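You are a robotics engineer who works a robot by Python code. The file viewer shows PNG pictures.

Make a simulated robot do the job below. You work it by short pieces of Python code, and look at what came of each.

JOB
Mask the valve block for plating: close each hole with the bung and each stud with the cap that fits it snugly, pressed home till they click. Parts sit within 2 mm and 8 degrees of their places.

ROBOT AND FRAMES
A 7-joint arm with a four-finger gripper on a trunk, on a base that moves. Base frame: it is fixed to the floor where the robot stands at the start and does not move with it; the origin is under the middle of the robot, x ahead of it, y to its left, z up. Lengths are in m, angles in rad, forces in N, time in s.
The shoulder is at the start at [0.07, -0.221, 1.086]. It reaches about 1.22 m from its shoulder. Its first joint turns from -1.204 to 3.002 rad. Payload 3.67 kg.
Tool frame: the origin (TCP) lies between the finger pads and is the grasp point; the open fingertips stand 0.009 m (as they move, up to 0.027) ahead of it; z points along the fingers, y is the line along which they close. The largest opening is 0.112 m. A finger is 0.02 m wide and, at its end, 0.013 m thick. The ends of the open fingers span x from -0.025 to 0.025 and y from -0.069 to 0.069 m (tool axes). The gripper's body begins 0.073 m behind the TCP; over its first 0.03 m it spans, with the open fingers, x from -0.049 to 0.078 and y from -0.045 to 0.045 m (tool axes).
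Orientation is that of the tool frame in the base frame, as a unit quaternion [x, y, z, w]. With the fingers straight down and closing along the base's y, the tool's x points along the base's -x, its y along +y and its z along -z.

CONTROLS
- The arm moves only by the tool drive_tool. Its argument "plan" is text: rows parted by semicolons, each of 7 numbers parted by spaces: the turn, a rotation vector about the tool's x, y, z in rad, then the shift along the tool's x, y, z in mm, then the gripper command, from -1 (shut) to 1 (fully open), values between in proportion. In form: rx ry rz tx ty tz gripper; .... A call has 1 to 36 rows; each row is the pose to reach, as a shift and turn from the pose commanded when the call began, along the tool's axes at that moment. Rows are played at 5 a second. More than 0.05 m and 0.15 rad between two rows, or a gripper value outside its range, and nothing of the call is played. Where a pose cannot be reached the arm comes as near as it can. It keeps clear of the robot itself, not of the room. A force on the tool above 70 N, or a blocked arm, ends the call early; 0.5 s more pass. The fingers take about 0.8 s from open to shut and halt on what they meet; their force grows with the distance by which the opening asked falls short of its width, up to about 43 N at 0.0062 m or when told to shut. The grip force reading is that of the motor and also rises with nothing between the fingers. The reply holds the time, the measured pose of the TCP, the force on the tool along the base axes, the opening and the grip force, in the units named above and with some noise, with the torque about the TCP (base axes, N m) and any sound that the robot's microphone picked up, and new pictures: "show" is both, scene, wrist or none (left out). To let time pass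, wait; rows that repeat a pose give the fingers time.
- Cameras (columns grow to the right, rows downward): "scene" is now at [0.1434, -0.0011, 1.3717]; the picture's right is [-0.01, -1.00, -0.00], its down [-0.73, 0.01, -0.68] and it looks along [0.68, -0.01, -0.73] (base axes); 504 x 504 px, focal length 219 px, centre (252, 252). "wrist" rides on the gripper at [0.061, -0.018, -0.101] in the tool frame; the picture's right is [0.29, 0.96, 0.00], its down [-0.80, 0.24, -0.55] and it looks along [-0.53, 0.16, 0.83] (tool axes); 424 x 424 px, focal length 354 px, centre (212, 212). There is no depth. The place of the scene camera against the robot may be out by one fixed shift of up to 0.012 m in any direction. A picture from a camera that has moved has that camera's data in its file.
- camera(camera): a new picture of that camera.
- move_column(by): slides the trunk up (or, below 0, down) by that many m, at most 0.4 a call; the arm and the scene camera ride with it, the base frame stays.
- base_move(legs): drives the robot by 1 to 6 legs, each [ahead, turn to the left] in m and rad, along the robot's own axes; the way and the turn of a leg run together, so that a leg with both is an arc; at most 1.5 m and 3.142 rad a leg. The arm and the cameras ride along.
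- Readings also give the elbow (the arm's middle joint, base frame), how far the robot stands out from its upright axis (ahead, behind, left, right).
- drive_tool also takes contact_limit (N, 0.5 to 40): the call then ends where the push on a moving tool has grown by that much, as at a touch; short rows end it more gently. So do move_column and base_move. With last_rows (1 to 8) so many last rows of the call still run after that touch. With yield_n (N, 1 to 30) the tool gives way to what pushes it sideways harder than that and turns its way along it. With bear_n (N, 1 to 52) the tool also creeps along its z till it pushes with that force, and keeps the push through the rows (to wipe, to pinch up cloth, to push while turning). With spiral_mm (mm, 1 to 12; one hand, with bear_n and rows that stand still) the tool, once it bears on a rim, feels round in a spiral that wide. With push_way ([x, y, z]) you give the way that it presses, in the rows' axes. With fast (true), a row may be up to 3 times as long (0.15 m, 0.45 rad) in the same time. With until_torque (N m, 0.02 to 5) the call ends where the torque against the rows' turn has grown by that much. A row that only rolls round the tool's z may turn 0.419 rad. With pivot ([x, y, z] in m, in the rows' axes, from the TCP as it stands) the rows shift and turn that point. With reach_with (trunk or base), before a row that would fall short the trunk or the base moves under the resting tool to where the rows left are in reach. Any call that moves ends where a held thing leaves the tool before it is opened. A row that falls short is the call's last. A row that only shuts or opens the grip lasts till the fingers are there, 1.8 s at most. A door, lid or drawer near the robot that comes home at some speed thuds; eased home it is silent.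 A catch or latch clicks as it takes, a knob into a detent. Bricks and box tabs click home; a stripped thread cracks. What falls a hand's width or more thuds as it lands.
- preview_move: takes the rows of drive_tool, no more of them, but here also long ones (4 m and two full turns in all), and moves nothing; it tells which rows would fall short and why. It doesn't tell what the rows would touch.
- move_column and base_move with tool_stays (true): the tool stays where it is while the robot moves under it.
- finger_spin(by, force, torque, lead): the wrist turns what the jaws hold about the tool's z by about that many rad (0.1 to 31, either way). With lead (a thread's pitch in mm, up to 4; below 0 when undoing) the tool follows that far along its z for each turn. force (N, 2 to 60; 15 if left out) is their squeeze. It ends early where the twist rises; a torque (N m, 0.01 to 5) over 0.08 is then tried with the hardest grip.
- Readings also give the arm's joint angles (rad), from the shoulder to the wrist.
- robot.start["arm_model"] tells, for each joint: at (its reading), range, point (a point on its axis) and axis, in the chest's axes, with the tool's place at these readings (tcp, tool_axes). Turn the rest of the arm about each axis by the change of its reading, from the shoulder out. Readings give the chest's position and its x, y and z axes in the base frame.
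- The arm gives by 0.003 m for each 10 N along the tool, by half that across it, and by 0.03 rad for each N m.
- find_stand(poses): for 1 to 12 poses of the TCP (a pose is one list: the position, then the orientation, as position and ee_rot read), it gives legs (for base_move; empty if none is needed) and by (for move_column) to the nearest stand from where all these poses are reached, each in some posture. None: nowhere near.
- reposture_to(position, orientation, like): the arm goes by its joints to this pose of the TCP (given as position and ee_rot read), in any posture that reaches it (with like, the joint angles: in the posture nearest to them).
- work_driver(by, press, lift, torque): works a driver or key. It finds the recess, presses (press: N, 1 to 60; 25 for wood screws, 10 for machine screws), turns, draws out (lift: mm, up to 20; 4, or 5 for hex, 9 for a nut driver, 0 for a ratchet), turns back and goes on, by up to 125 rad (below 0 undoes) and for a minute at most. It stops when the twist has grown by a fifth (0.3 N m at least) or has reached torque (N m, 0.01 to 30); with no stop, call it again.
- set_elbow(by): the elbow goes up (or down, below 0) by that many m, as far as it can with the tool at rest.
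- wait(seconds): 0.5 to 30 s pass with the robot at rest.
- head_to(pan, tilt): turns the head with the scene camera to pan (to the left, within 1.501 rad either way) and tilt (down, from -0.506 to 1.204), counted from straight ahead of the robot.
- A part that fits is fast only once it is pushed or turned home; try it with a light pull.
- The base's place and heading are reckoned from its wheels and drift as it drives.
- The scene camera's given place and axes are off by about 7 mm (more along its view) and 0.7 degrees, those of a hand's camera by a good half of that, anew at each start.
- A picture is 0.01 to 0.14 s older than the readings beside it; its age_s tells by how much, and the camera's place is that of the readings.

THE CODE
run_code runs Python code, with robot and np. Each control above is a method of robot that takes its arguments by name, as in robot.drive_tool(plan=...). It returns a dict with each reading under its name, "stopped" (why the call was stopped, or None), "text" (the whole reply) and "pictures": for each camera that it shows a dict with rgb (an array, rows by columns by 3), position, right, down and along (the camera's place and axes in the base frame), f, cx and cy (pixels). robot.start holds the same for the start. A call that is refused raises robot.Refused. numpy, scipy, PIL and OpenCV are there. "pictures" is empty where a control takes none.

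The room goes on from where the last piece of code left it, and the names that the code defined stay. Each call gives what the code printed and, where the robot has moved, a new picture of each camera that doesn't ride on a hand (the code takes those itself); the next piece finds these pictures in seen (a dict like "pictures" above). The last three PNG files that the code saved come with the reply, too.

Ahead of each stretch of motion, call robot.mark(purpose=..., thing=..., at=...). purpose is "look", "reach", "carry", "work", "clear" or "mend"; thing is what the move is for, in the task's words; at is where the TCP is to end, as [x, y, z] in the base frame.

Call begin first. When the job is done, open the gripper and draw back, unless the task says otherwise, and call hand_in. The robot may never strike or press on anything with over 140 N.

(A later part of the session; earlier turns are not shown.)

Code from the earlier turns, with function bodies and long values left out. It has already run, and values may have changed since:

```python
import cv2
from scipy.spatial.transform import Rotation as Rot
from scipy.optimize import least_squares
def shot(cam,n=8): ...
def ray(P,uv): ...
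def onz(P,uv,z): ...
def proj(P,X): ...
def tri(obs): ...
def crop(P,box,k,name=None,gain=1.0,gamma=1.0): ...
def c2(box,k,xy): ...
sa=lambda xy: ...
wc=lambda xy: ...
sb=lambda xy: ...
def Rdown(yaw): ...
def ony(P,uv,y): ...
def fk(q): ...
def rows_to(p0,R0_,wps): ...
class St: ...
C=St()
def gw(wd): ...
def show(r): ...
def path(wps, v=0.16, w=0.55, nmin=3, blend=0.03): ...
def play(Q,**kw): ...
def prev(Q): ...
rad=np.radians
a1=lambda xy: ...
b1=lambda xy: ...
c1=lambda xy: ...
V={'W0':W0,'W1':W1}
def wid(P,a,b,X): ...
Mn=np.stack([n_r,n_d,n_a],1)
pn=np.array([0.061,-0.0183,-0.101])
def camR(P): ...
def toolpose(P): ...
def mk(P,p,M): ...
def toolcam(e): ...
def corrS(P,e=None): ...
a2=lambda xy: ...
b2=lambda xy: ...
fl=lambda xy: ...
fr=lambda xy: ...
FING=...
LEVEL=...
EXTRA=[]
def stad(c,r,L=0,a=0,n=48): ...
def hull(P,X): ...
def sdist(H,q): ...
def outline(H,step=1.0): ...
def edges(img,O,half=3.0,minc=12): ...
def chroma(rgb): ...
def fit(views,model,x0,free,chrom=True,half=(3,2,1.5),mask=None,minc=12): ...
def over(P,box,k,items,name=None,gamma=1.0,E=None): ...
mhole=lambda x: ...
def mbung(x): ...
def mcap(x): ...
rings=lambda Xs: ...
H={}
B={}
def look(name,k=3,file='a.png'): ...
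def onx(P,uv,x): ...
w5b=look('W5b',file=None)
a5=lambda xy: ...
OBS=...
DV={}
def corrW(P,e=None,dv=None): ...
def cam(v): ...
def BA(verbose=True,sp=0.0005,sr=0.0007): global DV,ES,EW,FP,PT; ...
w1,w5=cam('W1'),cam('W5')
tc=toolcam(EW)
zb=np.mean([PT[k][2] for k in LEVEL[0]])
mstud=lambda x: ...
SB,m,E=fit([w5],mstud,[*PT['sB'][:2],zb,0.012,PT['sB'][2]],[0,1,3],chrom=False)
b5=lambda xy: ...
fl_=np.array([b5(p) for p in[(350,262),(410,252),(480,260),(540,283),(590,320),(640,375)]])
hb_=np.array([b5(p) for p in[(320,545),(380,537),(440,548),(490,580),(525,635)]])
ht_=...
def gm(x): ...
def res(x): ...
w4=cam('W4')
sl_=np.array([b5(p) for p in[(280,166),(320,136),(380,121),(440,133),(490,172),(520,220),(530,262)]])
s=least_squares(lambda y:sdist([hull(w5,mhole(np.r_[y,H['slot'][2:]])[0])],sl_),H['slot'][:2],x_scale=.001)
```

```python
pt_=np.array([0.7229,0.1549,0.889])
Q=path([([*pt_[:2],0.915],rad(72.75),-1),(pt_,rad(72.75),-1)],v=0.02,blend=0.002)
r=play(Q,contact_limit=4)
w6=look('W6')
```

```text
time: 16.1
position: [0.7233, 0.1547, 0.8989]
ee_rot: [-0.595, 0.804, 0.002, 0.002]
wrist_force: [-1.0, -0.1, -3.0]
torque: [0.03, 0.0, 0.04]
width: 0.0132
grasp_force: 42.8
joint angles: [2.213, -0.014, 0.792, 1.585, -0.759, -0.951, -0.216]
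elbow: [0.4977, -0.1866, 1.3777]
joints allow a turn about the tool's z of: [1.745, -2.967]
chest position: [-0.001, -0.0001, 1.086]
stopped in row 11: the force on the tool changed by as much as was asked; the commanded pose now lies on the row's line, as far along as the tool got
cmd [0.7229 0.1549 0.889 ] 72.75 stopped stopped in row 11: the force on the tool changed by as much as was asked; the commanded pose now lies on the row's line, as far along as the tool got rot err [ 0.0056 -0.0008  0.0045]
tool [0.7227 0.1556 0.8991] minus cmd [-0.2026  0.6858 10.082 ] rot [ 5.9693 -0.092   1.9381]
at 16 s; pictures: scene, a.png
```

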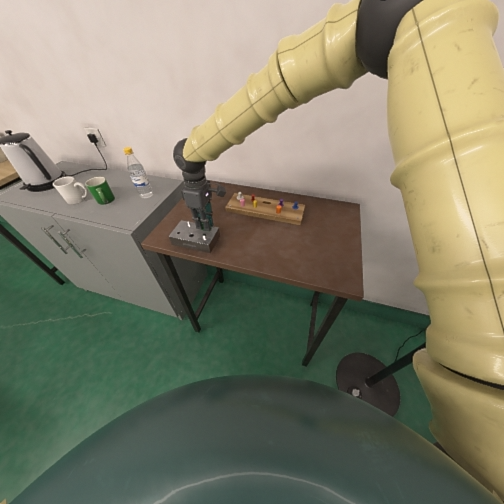

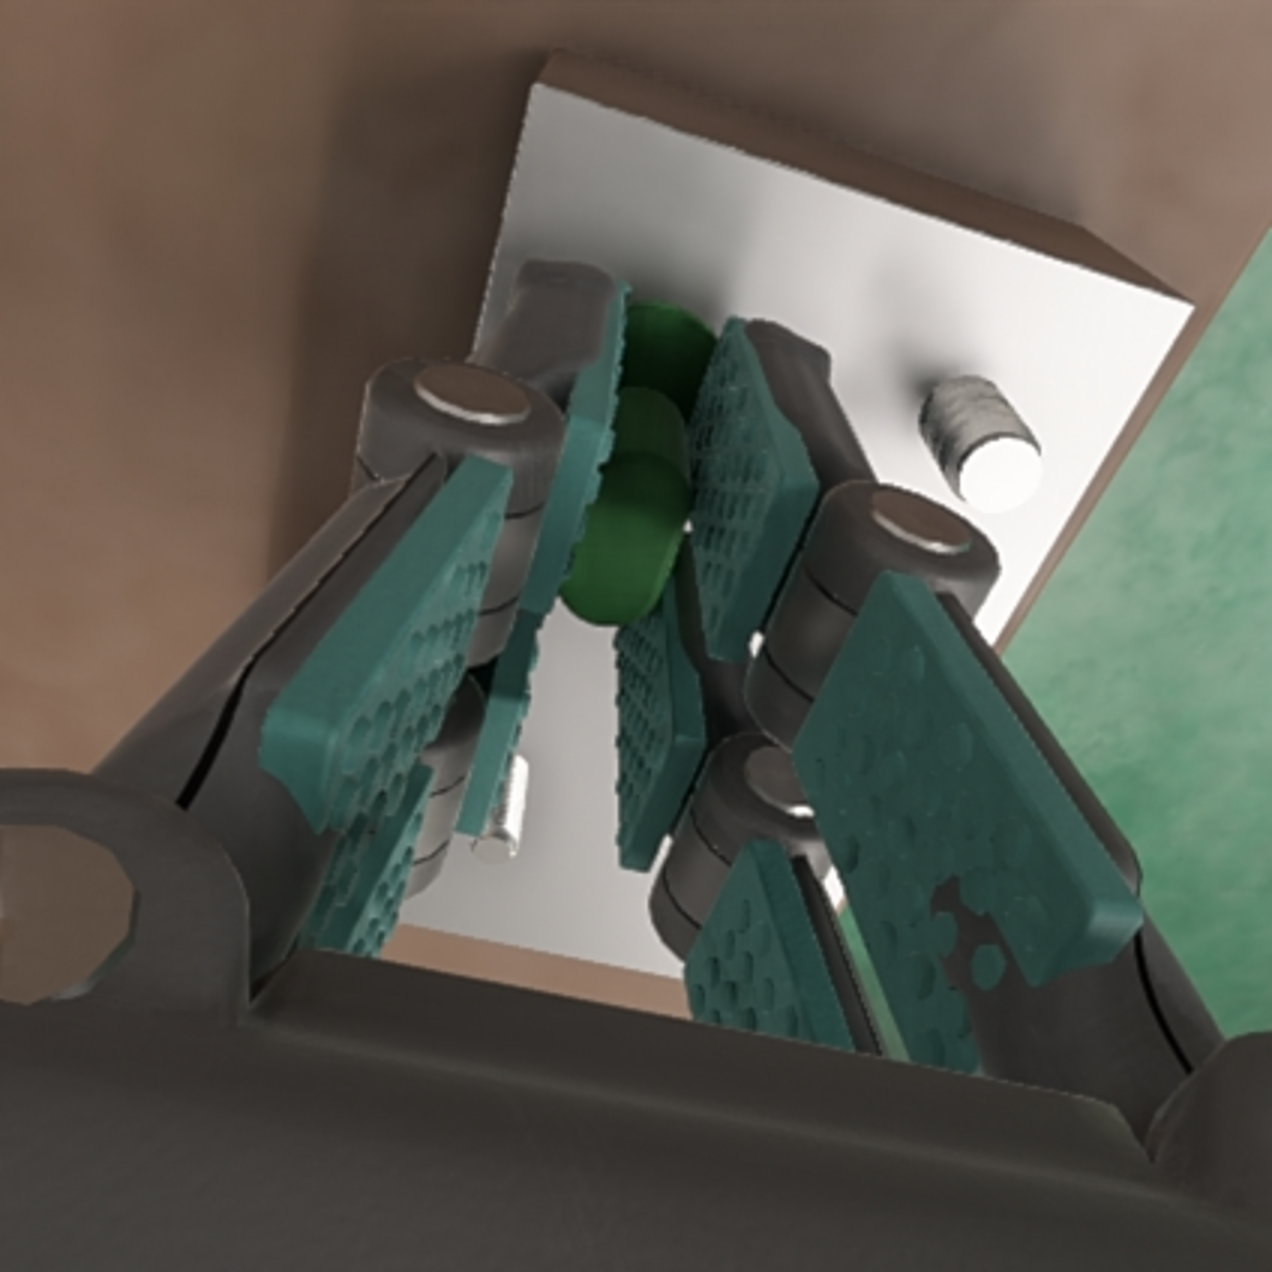

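```python
def blockpoly(): return np.array([[*PT[k][:2],zb] for k in('NL','NR','FR','FL')])
def locate(v,obs):
    def res(d):
        P=corrW(V[v],EW,d);return np.r_[np.concatenate([(proj(P,PT[n] if isinstance(n,str) else n)-uv)/0.35 for n,uv in obs]),d[:3]/0.0006,d[3:]/0.0007]
    s=least_squares(res,np.zeros(6),x_scale=0.001);DV[v]=s.x;print('dv',s.x*1000,np.round(s.fun[:-6],1));return cam(v)
crop(w6,(170,10,405,180),6,'a.png');crop(w6,(140,240,200,300),16,'b.png')
w6=locate('W6',[('NR',np.array((1196,306))/3),('FR',np.array((532.5,83))/3),('sB',np.array((999,475))/3)])
print('slot in tool',w6['tR'].T@(np.array([0.7211,0.1537,zb])-w6['tp'])*1000)
```

```text
dv [-1.0403 -0.9711 -0.004  -0.0375 -0.0835 -0.0236] [-1.1 -0.5  0.1 -0.5  1.2  0.7]
slot in tool [ 1.2621  0.2008 39.1488]
at 16 s; pictures: a.png, b.png
```

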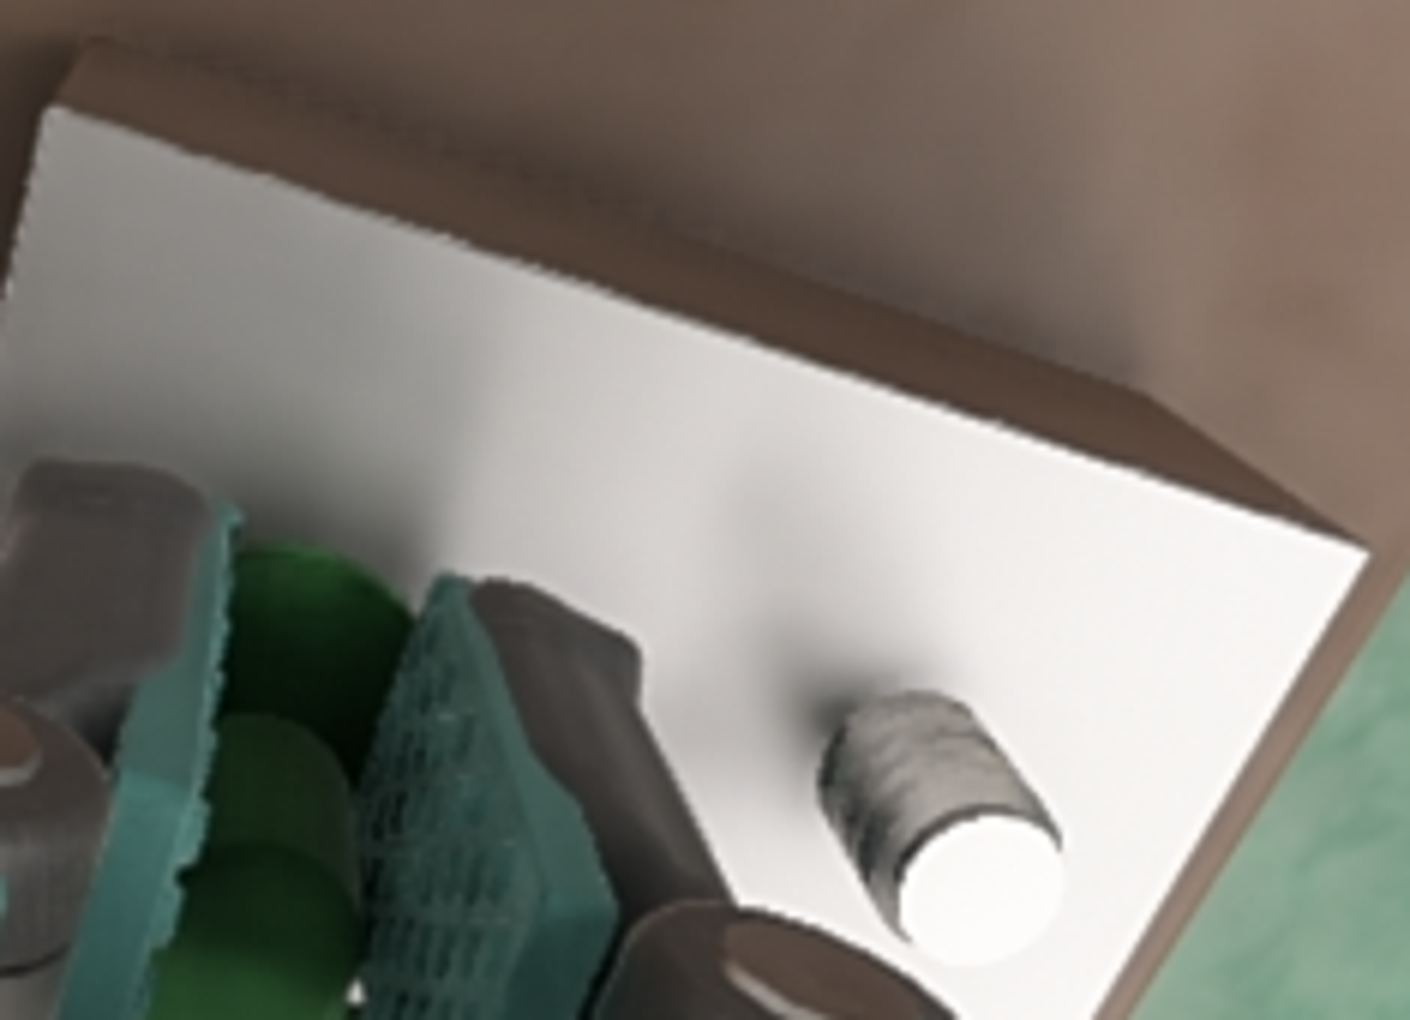

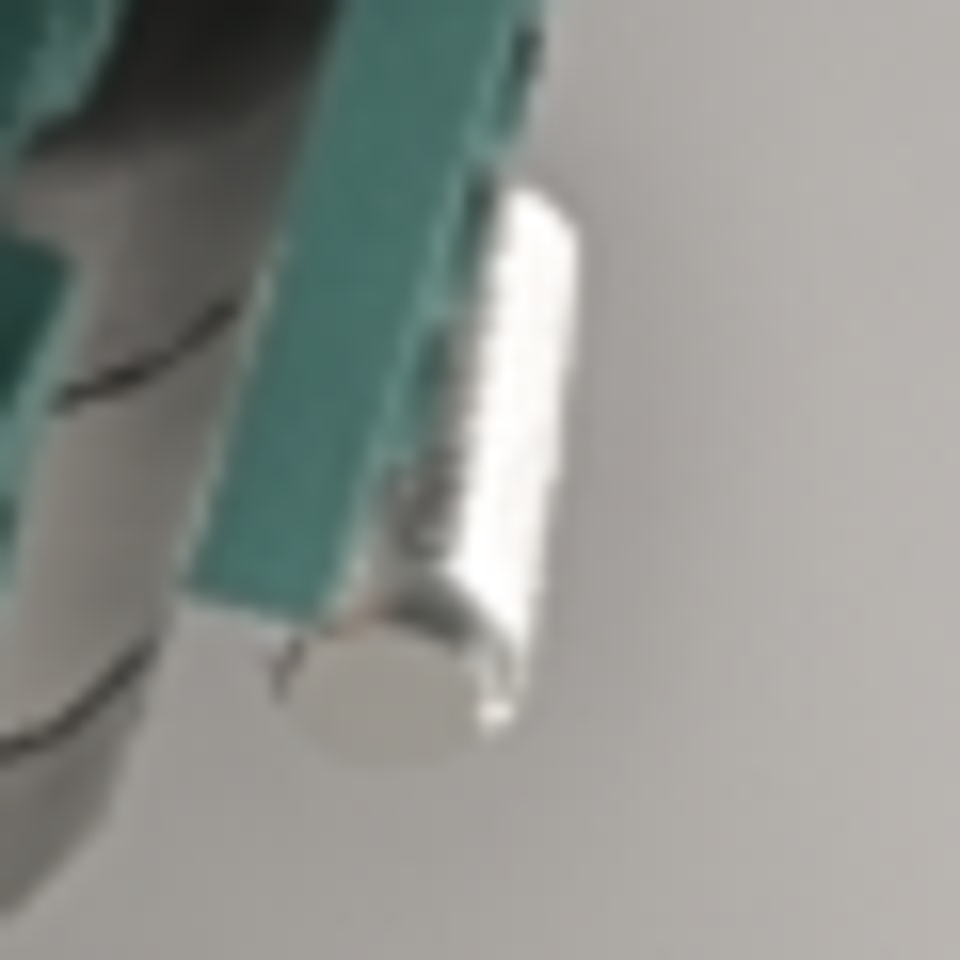

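```python
C.p[2]=0.899
robot.mark(purpose="work",thing="green oblong bung",at=[0.7229,0.1549,0.889])
r=play(path([(C.p+[0,0,-0.020],C.yaw,-1)],v=0.015),contact_limit=30)
w7=look('W7')
```

```text
time: 18.3
position: [0.7246, 0.1557, 0.8912]
ee_rot: [-0.593, 0.806, 0.0, 0.001]
wrist_force: [-3.1, -1.8, 22.7]
torque: [-0.16, 0.16, 0.03]
width: 0.0132
grasp_force: 42.5
joint angles: [2.204, -0.024, 0.782, 1.58, -0.759, -0.944, -0.216]
elbow: [0.5032, -0.1821, 1.371]
joints allow a turn about the tool's z of: [1.745, -2.967]
chest position: [-0.002, -0.0004, 1.0872]
heard: snap
cmd [0.7229 0.1549 0.879 ] 72.75 stopped None rot err [ 0.0012 -0.0016 -0.0011]
tool [0.7238 0.1556 0.8908] minus cmd [ 0.9021  0.6986 11.8376] rot [ 2.133  -2.2356  0.5593]
at 18 s; pictures: scene, a.png
```

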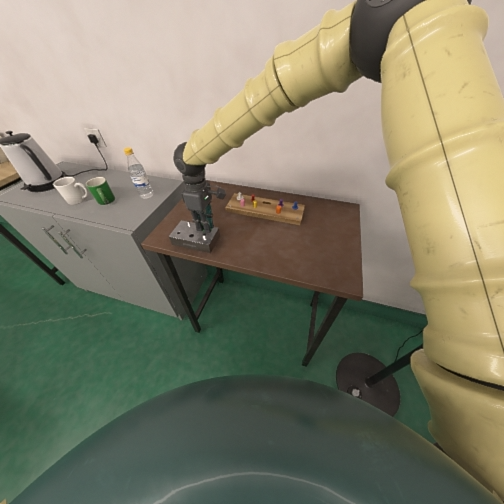

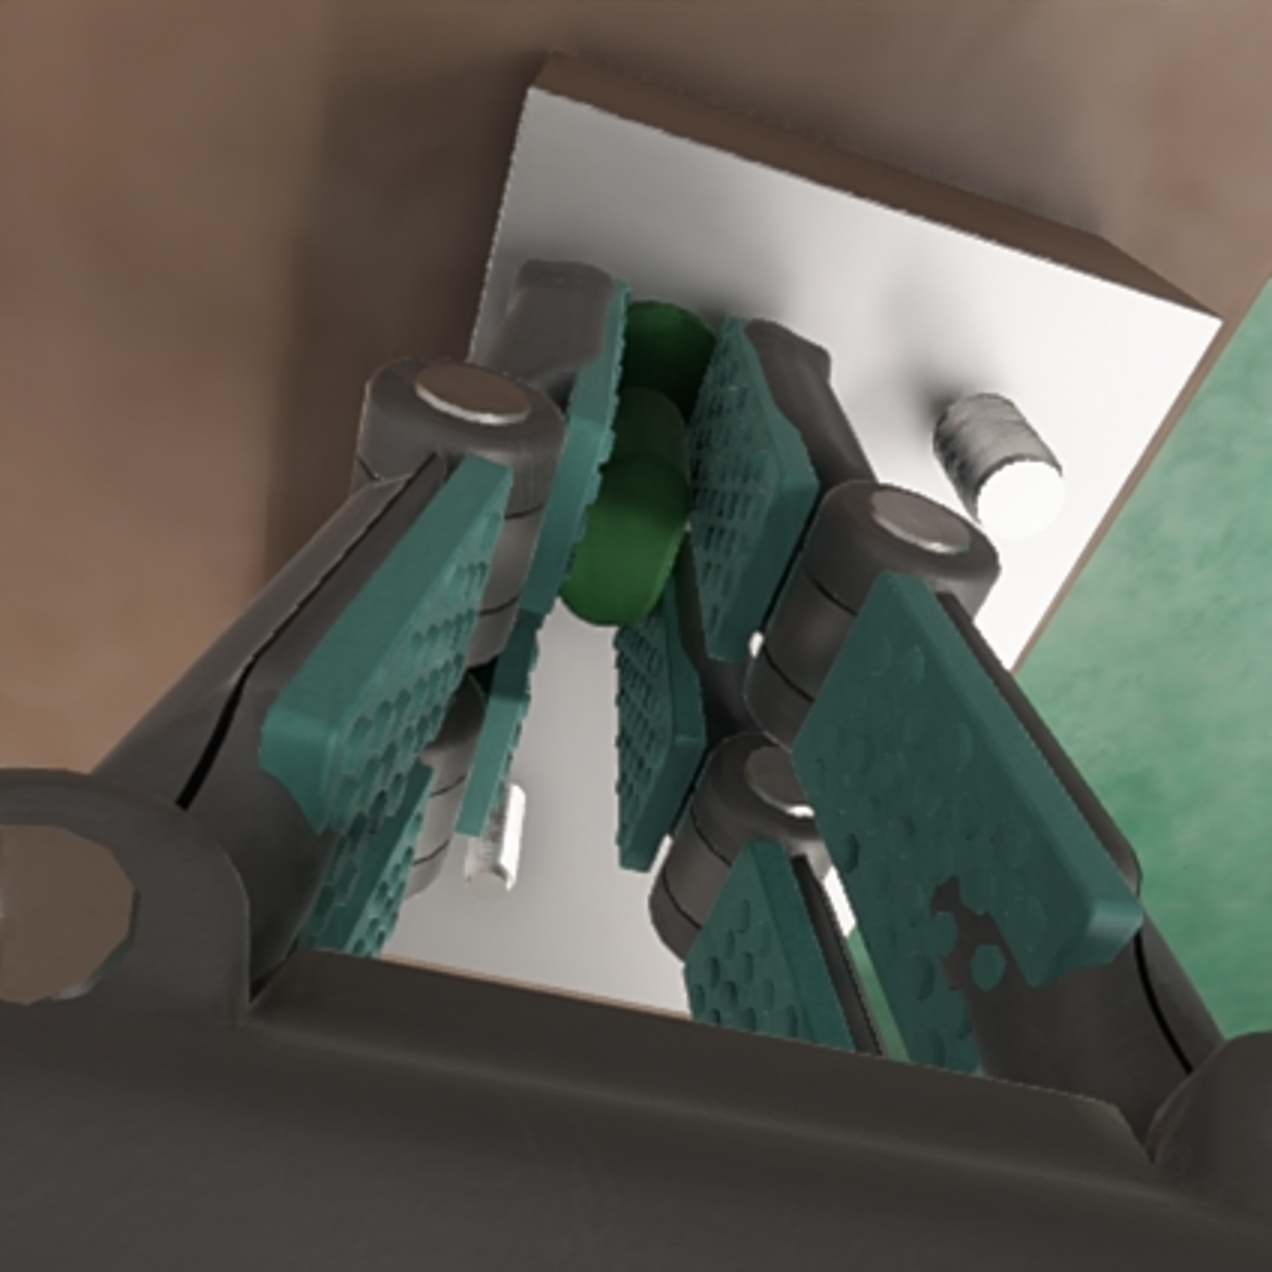

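```python
Q=path([([*C.p[:2],0.8917],C.yaw,-1)],v=0.03);Q=np.r_[Q,Q[-1:],Q[-1:]]
r=play(Q)
w8=look('W8')
```

```text
time: 19.8
position: [0.7247, 0.1557, 0.8913]
ee_rot: [-0.593, 0.806, 0.0, 0.0]
wrist_force: [-0.4, 0.3, -2.9]
mean force: [-1.01, 0.15, -2.6]
torque: [-0.02, 0.06, -0.02]
width: 0.0132
grasp_force: 42.6
joint angles: [2.208, -0.023, 0.782, 1.583, -0.756, -0.944, -0.218]
elbow: [0.5011, -0.187, 1.3731]
joints allow a turn about the tool's z of: [1.745, -2.967]
chest position: [0.0009, 0.0001, 1.0859]
cmd [0.7229 0.1549 0.8917] 72.75 stopped None rot err [ 0.      0.     -0.0011]
tool [0.7222 0.1557 0.8916] minus cmd [-0.6619  0.7775 -0.1416] rot [0.9306 1.9221 1.2544]
at 20 s; pictures: scene, a.png
```

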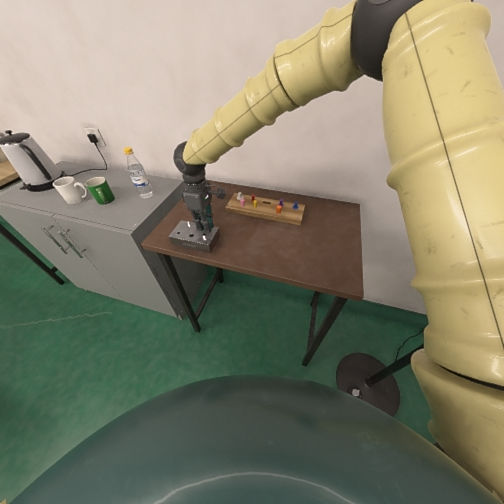

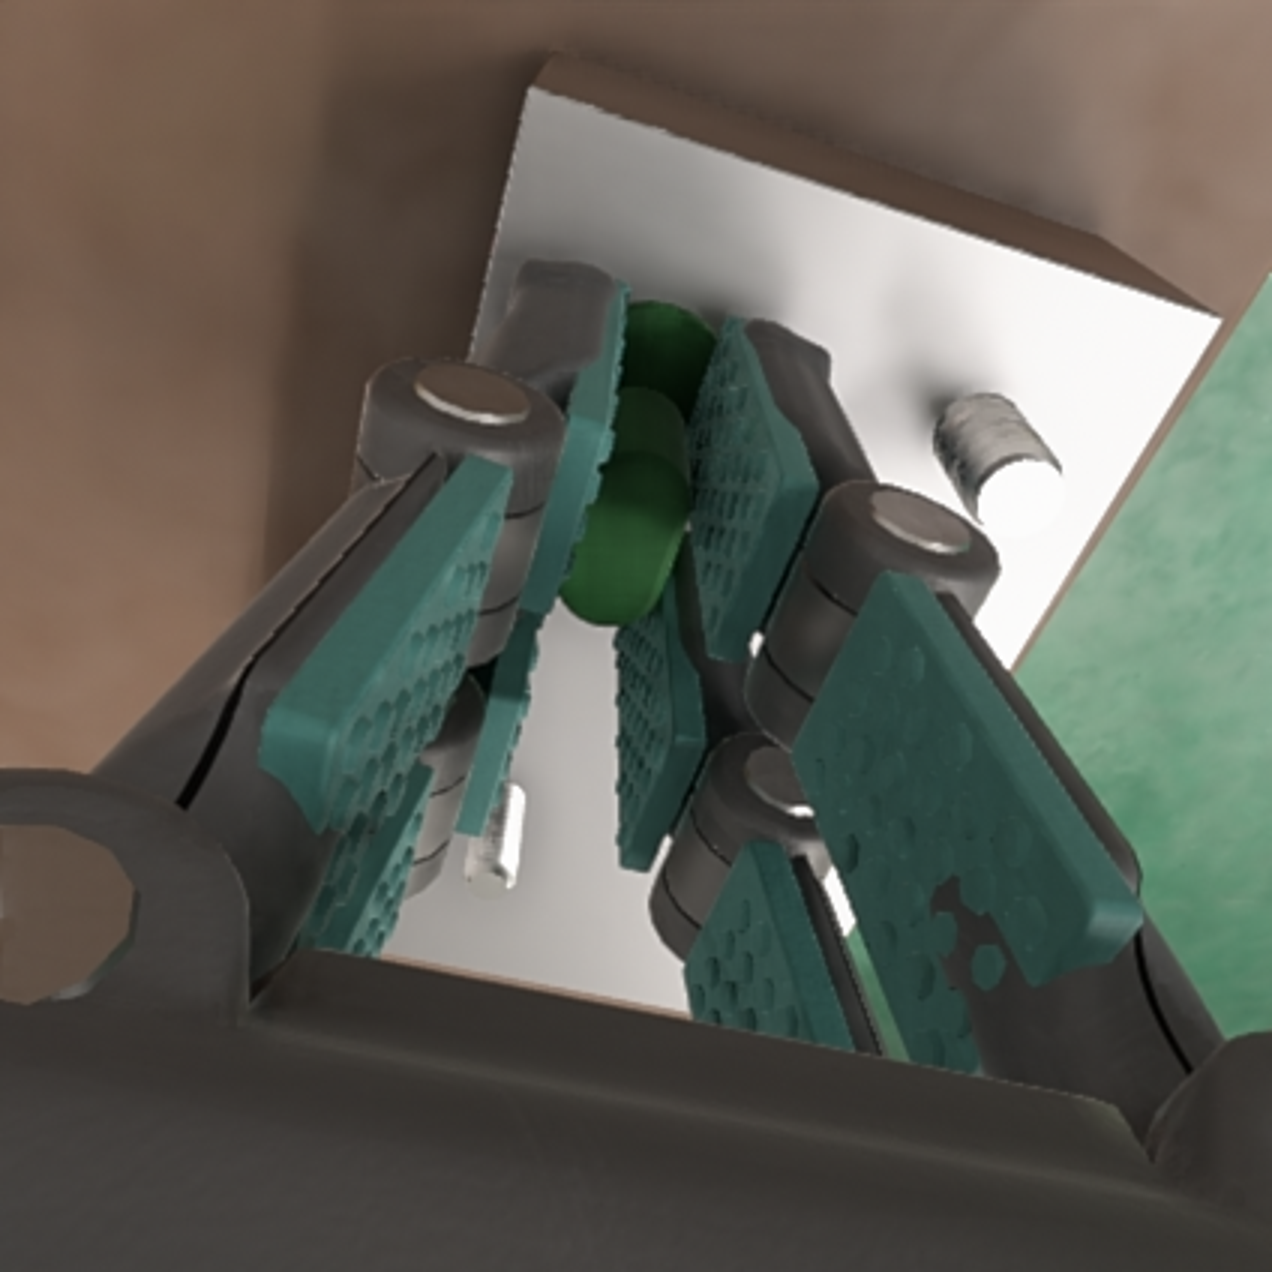

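```python
Q=np.array([[*C.p[:2],0.8932,C.yaw,-1]]*3)
r=play(Q)
w9=look('W9',file=None)
def shift(A,B_,box):
    a=cv2.cvtColor(A['rgb'].astype(np.float32),cv2.COLOR_RGB2GRAY)[box[1]:box[3],box[0]:box[2]];b=cv2.cvtColor(B_['rgb'].astype(np.float32),cv2.COLOR_RGB2GRAY)[box[1]:box[3],box[0]:box[2]]
    M=np.eye(2,3,dtype=np.float32);cc,M=cv2.findTransformECC(a,b,M,cv2.MOTION_TRANSLATION);return M[:,2]
print(shift(w7,w8,(305,120,360,180)),shift(w7,w9,(305,120,360,180)),shift(w7,w9,(190,195,215,215)))
```

```text
time: 20.5
position: [0.7245, 0.1556, 0.8914]
ee_rot: [-0.594, 0.804, 0.001, 0.0]
wrist_force: [0.8, 0.3, -6.9]
mean force: [2.11, 0.38, -7.22]
torque: [0.04, -0.01, 0.03]
width: 0.0132
grasp_force: 42.4
joint angles: [2.211, -0.023, 0.782, 1.587, -0.757, -0.939, -0.215]
elbow: [0.5017, -0.1835, 1.3789]
joints allow a turn about the tool's z of: [1.745, -2.967]
chest position: [0.0014, 0.0002, 1.0859]
cmd [0.7229 0.1549 0.8932] 72.75 stopped None rot err [0.0016 0.0012 0.0029]
tool [0.7242 0.1556 0.8908] minus cmd [ 1.2837  0.7269 -2.3729] rot [ 0.4212 -0.3983  2.6487]
[ 0.0057 -0.12  ] [-0.2005 -0.043 ] [0.0184 0.0197]
at 21 s; pictures: scene
```

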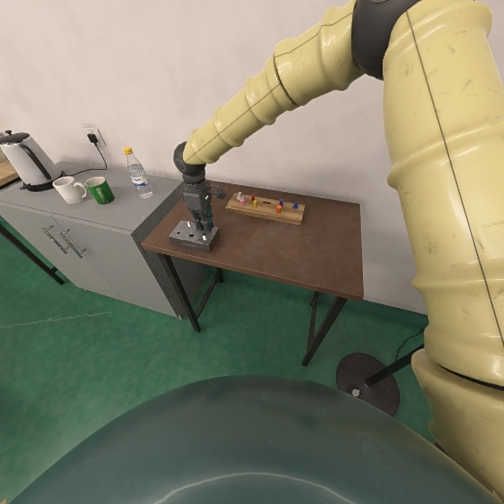

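```python
def release(thing,z0,wd=0.030,up=0.0):
    robot.mark(purpose="clear",thing=thing,at=[float(C.p[0]),float(C.p[1]),z0])
    return play(np.array([[*C.p[:2],z0,C.yaw,gw(wd)]]*2))
r=release("green oblong bung",0.8912)
assert r['width']>0.022
po=np.array([0.8433,-0.1160,0.905])
robot.mark(purpose="reach",thing="orange cap",at=[0.8433,-0.116,0.874])
Q=path([([*C.p[:2],0.945],C.yaw,gw(.030)),([*po[:2],0.935],rad(72.5),gw(.036)),(po,rad(72.5),gw(.036))],v=0.15,blend=0.022)
print(Q[:6,:3])
r=play(Q)
w10=look('W10')
over(w10,(0,0,424,424),3,rings(mcap(B['orange'])),'a.png')
```

```text
time: 21.3
position: [0.7224, 0.1563, 0.8936]
ee_rot: [-0.594, 0.804, 0.001, 0.001]
wrist_force: [0.7, -0.5, 0.6]
torque: [-0.04, 0.0, 0.01]
width: 0.0298
grasp_force: 0.0
joint angles: [2.211, -0.023, 0.782, 1.587, -0.757, -0.939, -0.216]
elbow: [0.5017, -0.1835, 1.3789]
joints allow a turn about the tool's z of: [1.745, -2.967]
chest position: [0.0006, 0.0, 1.086]
cmd [0.7229 0.1549 0.8912] 72.75 stopped None rot err [ 0.0028 -0.0004  0.0029]
[[0.7229 0.1549 0.8958]
 [0.7229 0.1549 0.9097]
 [0.724  0.1525 0.9323]
 [0.7339 0.1301 0.9431]
 [0.7452 0.1048 0.9431]
 [0.7564 0.0795 0.9422]]
time: 25.1
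position: [0.8447, -0.1168, 0.907]
ee_rot: [-0.591, 0.807, 0.001, -0.002]
wrist_force: [0.3, 0.2, -0.1]
torque: [-0.02, -0.04, 0.0]
width: 0.036
grasp_force: 0.0
joint angles: [2.173, 0.33, 0.66, 1.496, -0.846, -1.052, -0.571]
elbow: [0.4986, -0.3715, 1.3456]
joints allow a turn about the tool's z of: [4.189, -2.618]
chest position: [0.0008, 0.0, 1.0862]
cmd [ 0.8433 -0.116   0.905 ] 72.5 stopped None rot err [-0.0008  0.0044 -0.0012]
tool [ 0.8449 -0.1167  0.9072] minus cmd [ 1.6037 -0.6549  2.1803] rot [-0.314  -0.3209 -2.8475]
at 25 s; pictures: scene, a.png
```

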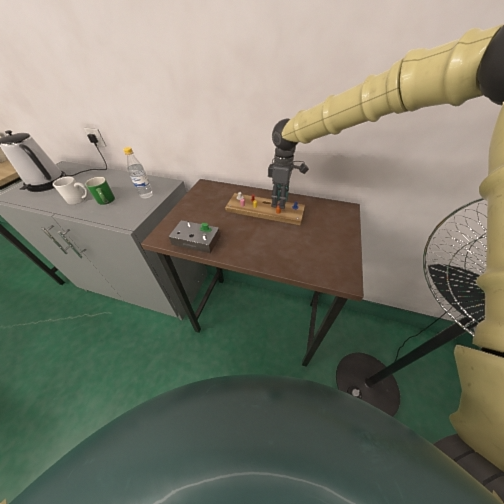

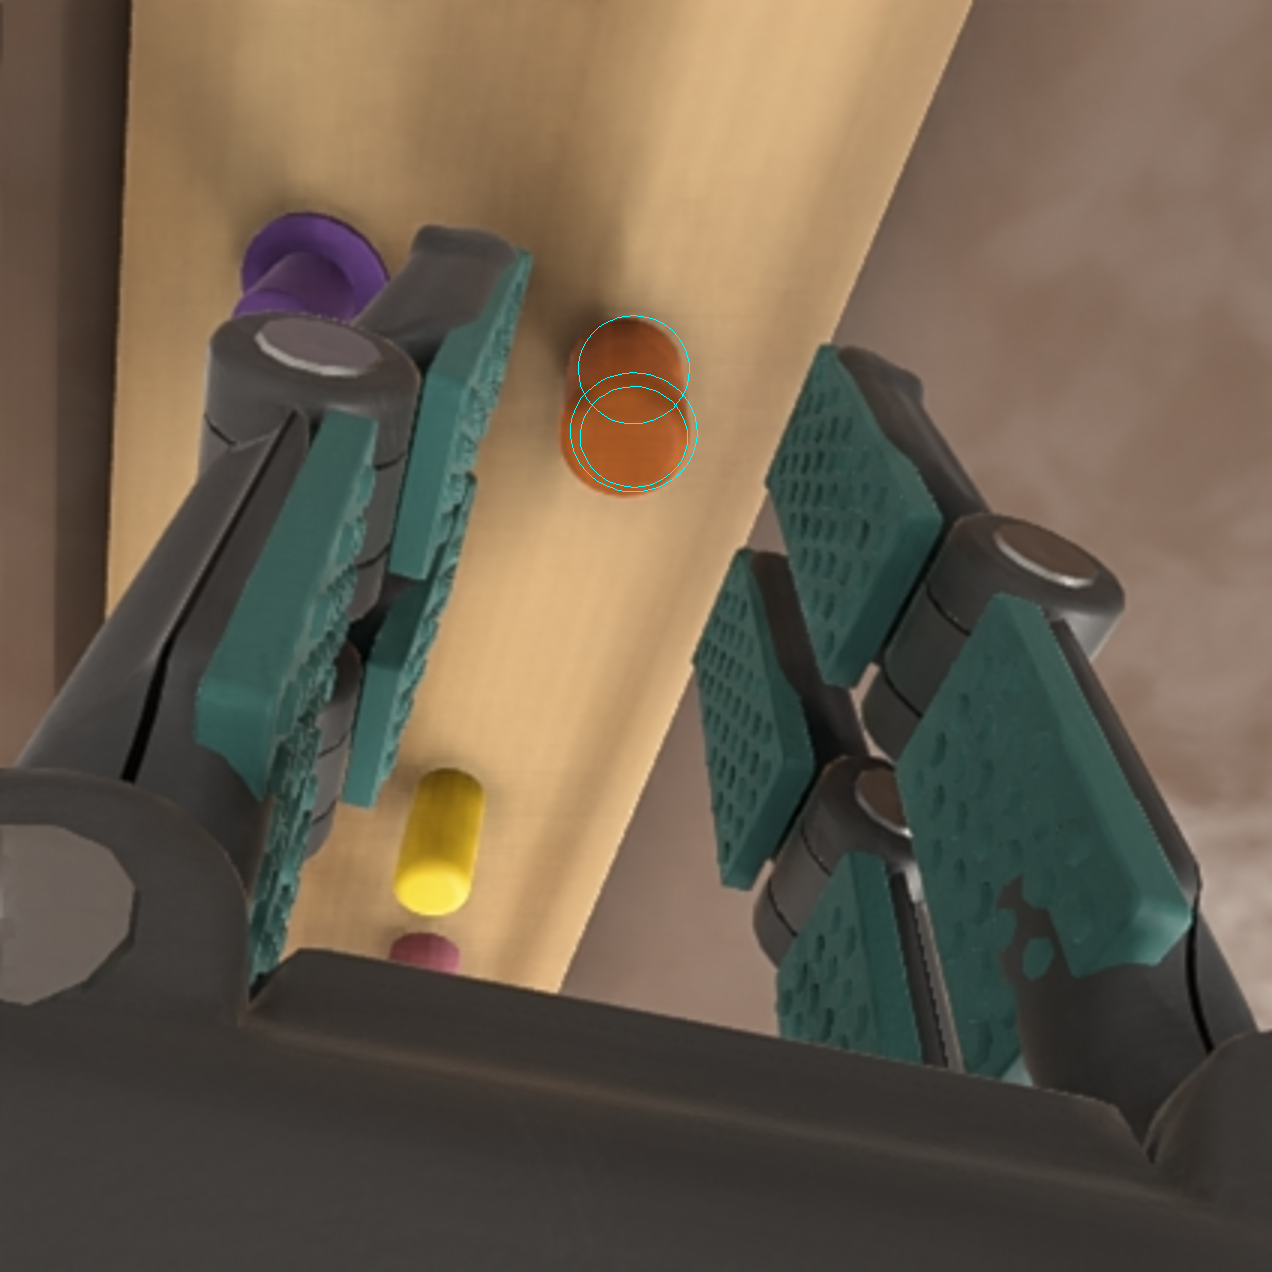

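```python
zr=0.8388
def intool(P,X): return P['tR'].T@(np.array(X)-P['tp'])*1000
x=B['orange'].copy();x[2]=zr;x[4]=0.867
xo,m,E=fit([w10],mcap,x,[0,1,3,4],half=(5,3,2));print(xo*1000,m,intool(w10,[*xo[:2],0.856]))
x=B['yellow'].copy();x[2]=zr
xy,m,E=fit([w10],mcap,x,[0,1,3,4],half=(5,3,2));print(xy*1000,m)
over(w10,(120,90,250,320),6,rings(mcap(xo))+rings(mcap(xy)),'a.png')
```

```text
[ 844.5789 -116.1616  838.8      18.4851  866.4746] 0.07042747868478472 [-0.3818  0.4796 51.1801]
[883.8435 -24.1275 838.8     14.1154 866.2963] 0.08527480936248821
at 25 s; pictures: a.png
```

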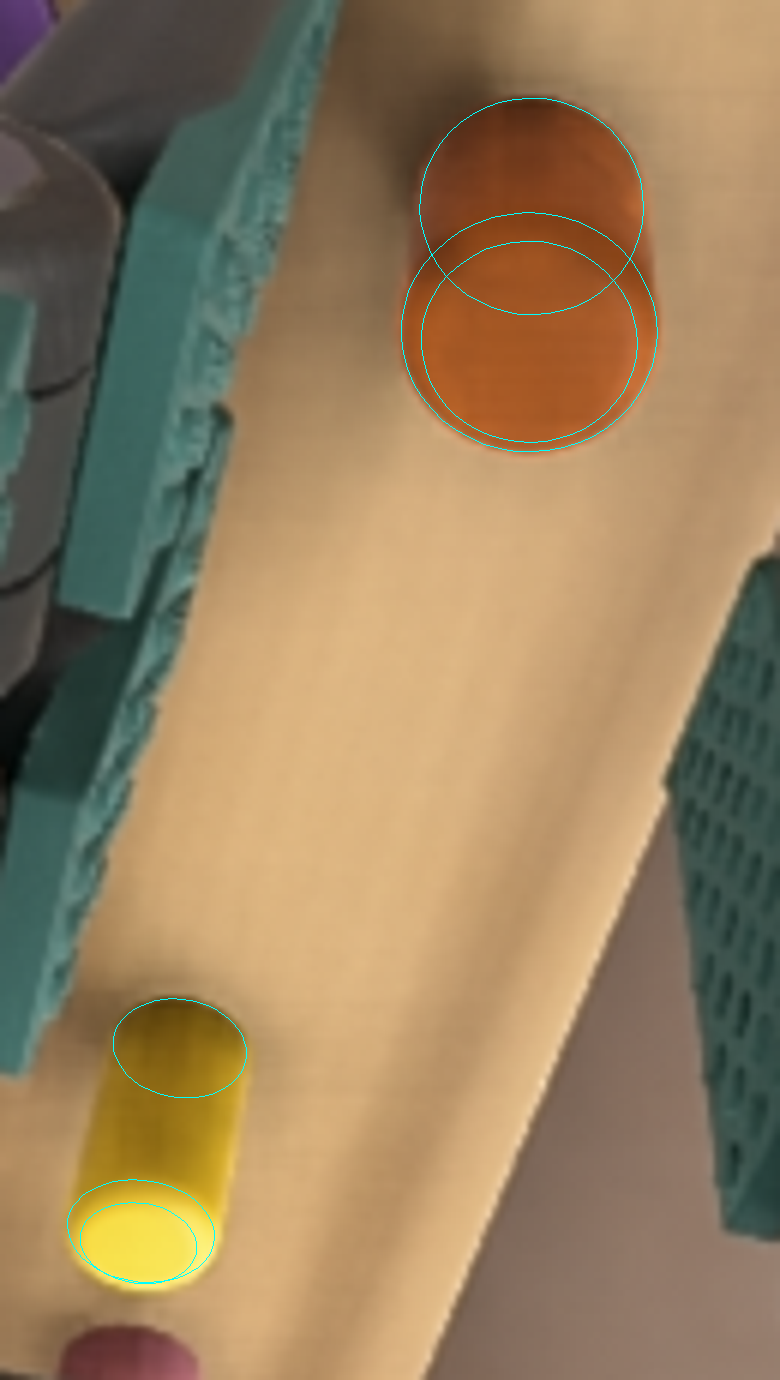

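```python
C.p[2]+=0.0017
def grab(p,wd):
    Q=path([(p,C.yaw,gw(wd))],v=0.06);Q=np.r_[Q,[[*p,C.yaw,-1]]];return play(Q)
p=C.p+C.R.apply([-0.0004,0.0004,0]);p[2]=0.8735
r=grab(p,0.030)
w11=look('W11')
```

```text
time: 27.1
position: [0.8425, -0.115, 0.8732]
ee_rot: [-0.589, 0.808, 0.001, -0.001]
wrist_force: [-0.6, 0.1, 0.0]
torque: [0.0, -0.05, 0.02]
width: 0.0153
grasp_force: 42.4
joint angles: [2.142, 0.318, 0.641, 1.503, -0.855, -1.007, -0.56]
elbow: [0.5083, -0.3632, 1.3304]
joints allow a turn about the tool's z of: [4.189, -2.618]
chest position: [0.0008, -0.0002, 1.0862]
cmd [ 0.843  -0.1155  0.8735] 72.5 stopped None rot err [ 0.0004  0.0028 -0.0056]
tool [ 0.8426 -0.1146  0.8712] minus cmd [-0.3968  0.8734 -2.2683] rot [-1.0122  5.3906 -3.0892]
at 27 s; pictures: scene, a.png
```

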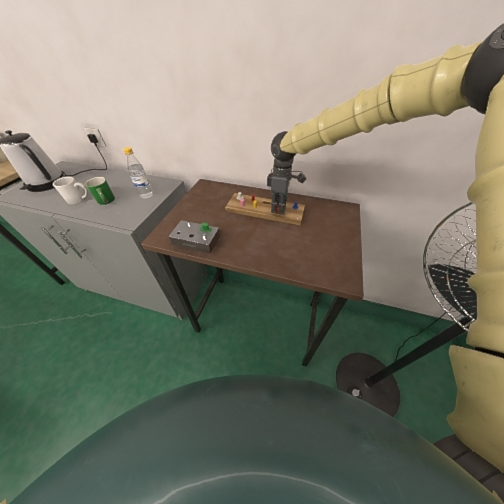

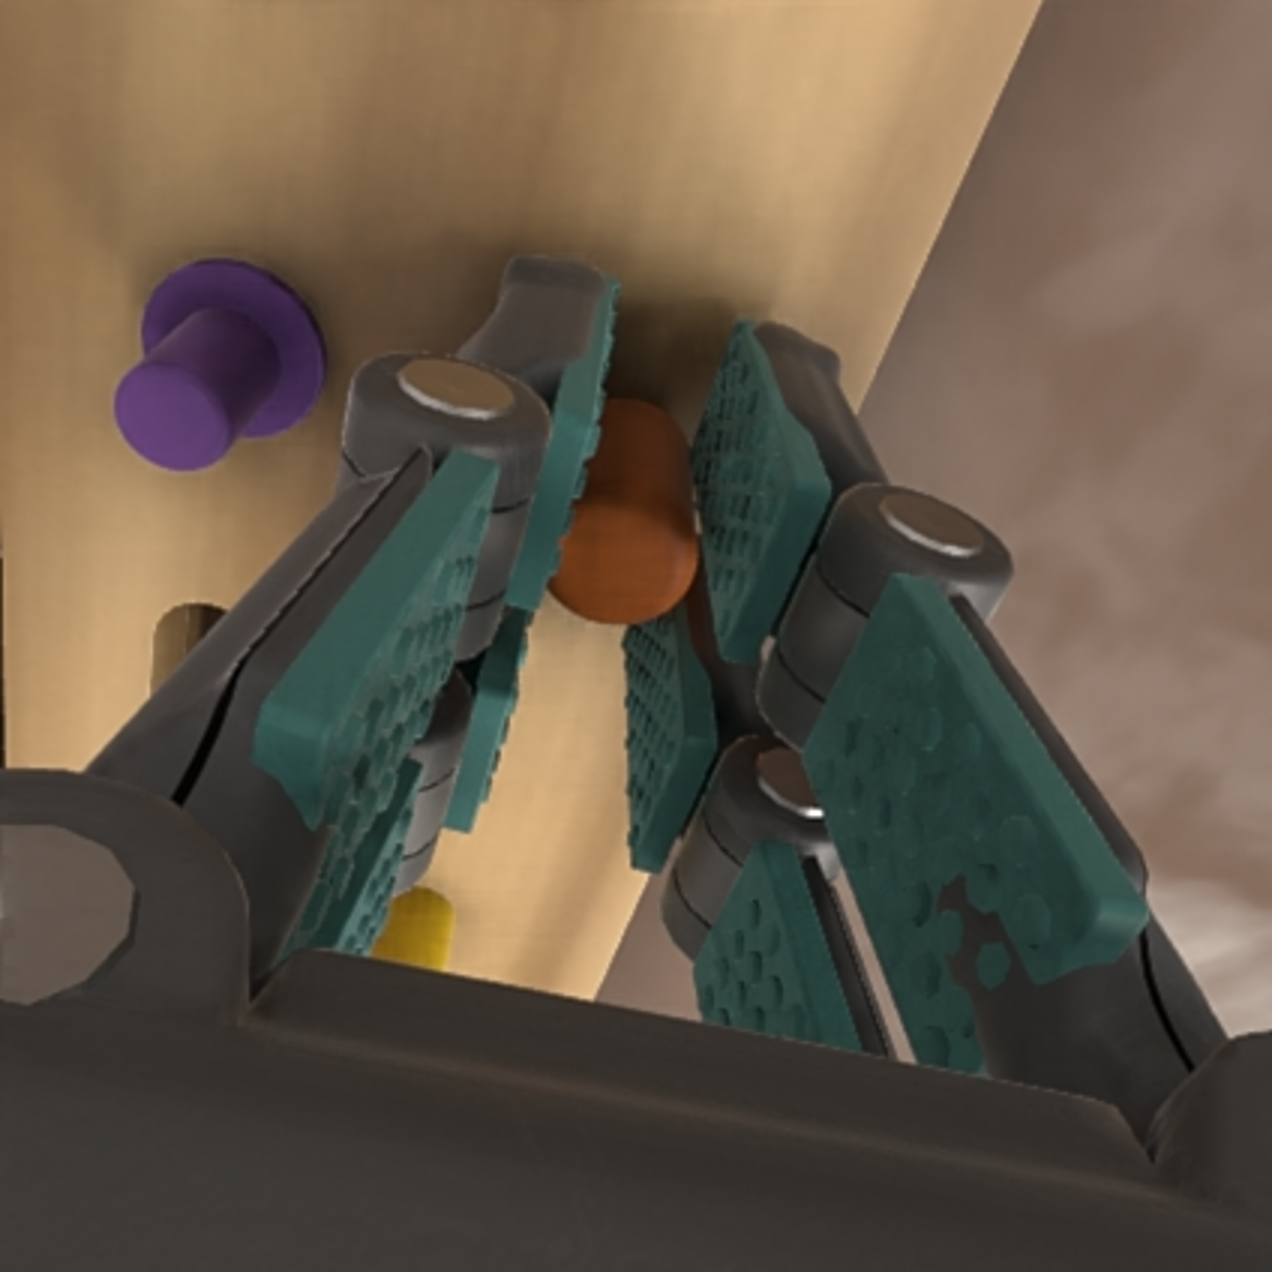

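```python
ps=np.array([0.6752,0.1504,0.923])
robot.mark(purpose="carry",thing="orange cap",at=[0.6752,0.1504,0.894])
Q=path([([*C.p[:2],0.947],C.yaw,-1),([*ps[:2],0.945],rad(72.8),-1),(ps,rad(72.8),-1)],v=0.14,blend=0.03)
print(Q[:6,:3])
r=play(Q)
w12=look('W12')
crop(w12,(60,0,300,180),6,'b.png')
```

```text
[[ 0.843  -0.1155  0.8781]
 [ 0.843  -0.1155  0.8919]
 [ 0.843  -0.1155  0.915 ]
 [ 0.8364 -0.105   0.9379]
 [ 0.8224 -0.0827  0.9456]
 [ 0.8076 -0.0594  0.9466]]
time: 30.9
position: [0.6759, 0.1516, 0.924]
ee_rot: [-0.594, 0.805, 0.0, 0.0]
wrist_force: [0.8, 0.1, -1.2]
torque: [-0.02, 0.01, 0.01]
width: 0.0153
grasp_force: 43.1
joint angles: [2.299, -0.002, 0.805, 1.705, -0.738, -0.927, -0.162]
elbow: [0.4757, -0.1973, 1.4132]
joints allow a turn about the tool's z of: [1.571, -3.142]
chest position: [0.0008, 0.0001, 1.0861]
cmd [0.6752 0.1504 0.923 ] 72.8 stopped None rot err [0.     0.     0.0008]
tool [0.6754 0.1509 0.9222] minus cmd [ 0.1755  0.4875 -0.7618] rot [-0.9497  3.7227  0.0782]
at 31 s; pictures: scene, a.png, b.png
```

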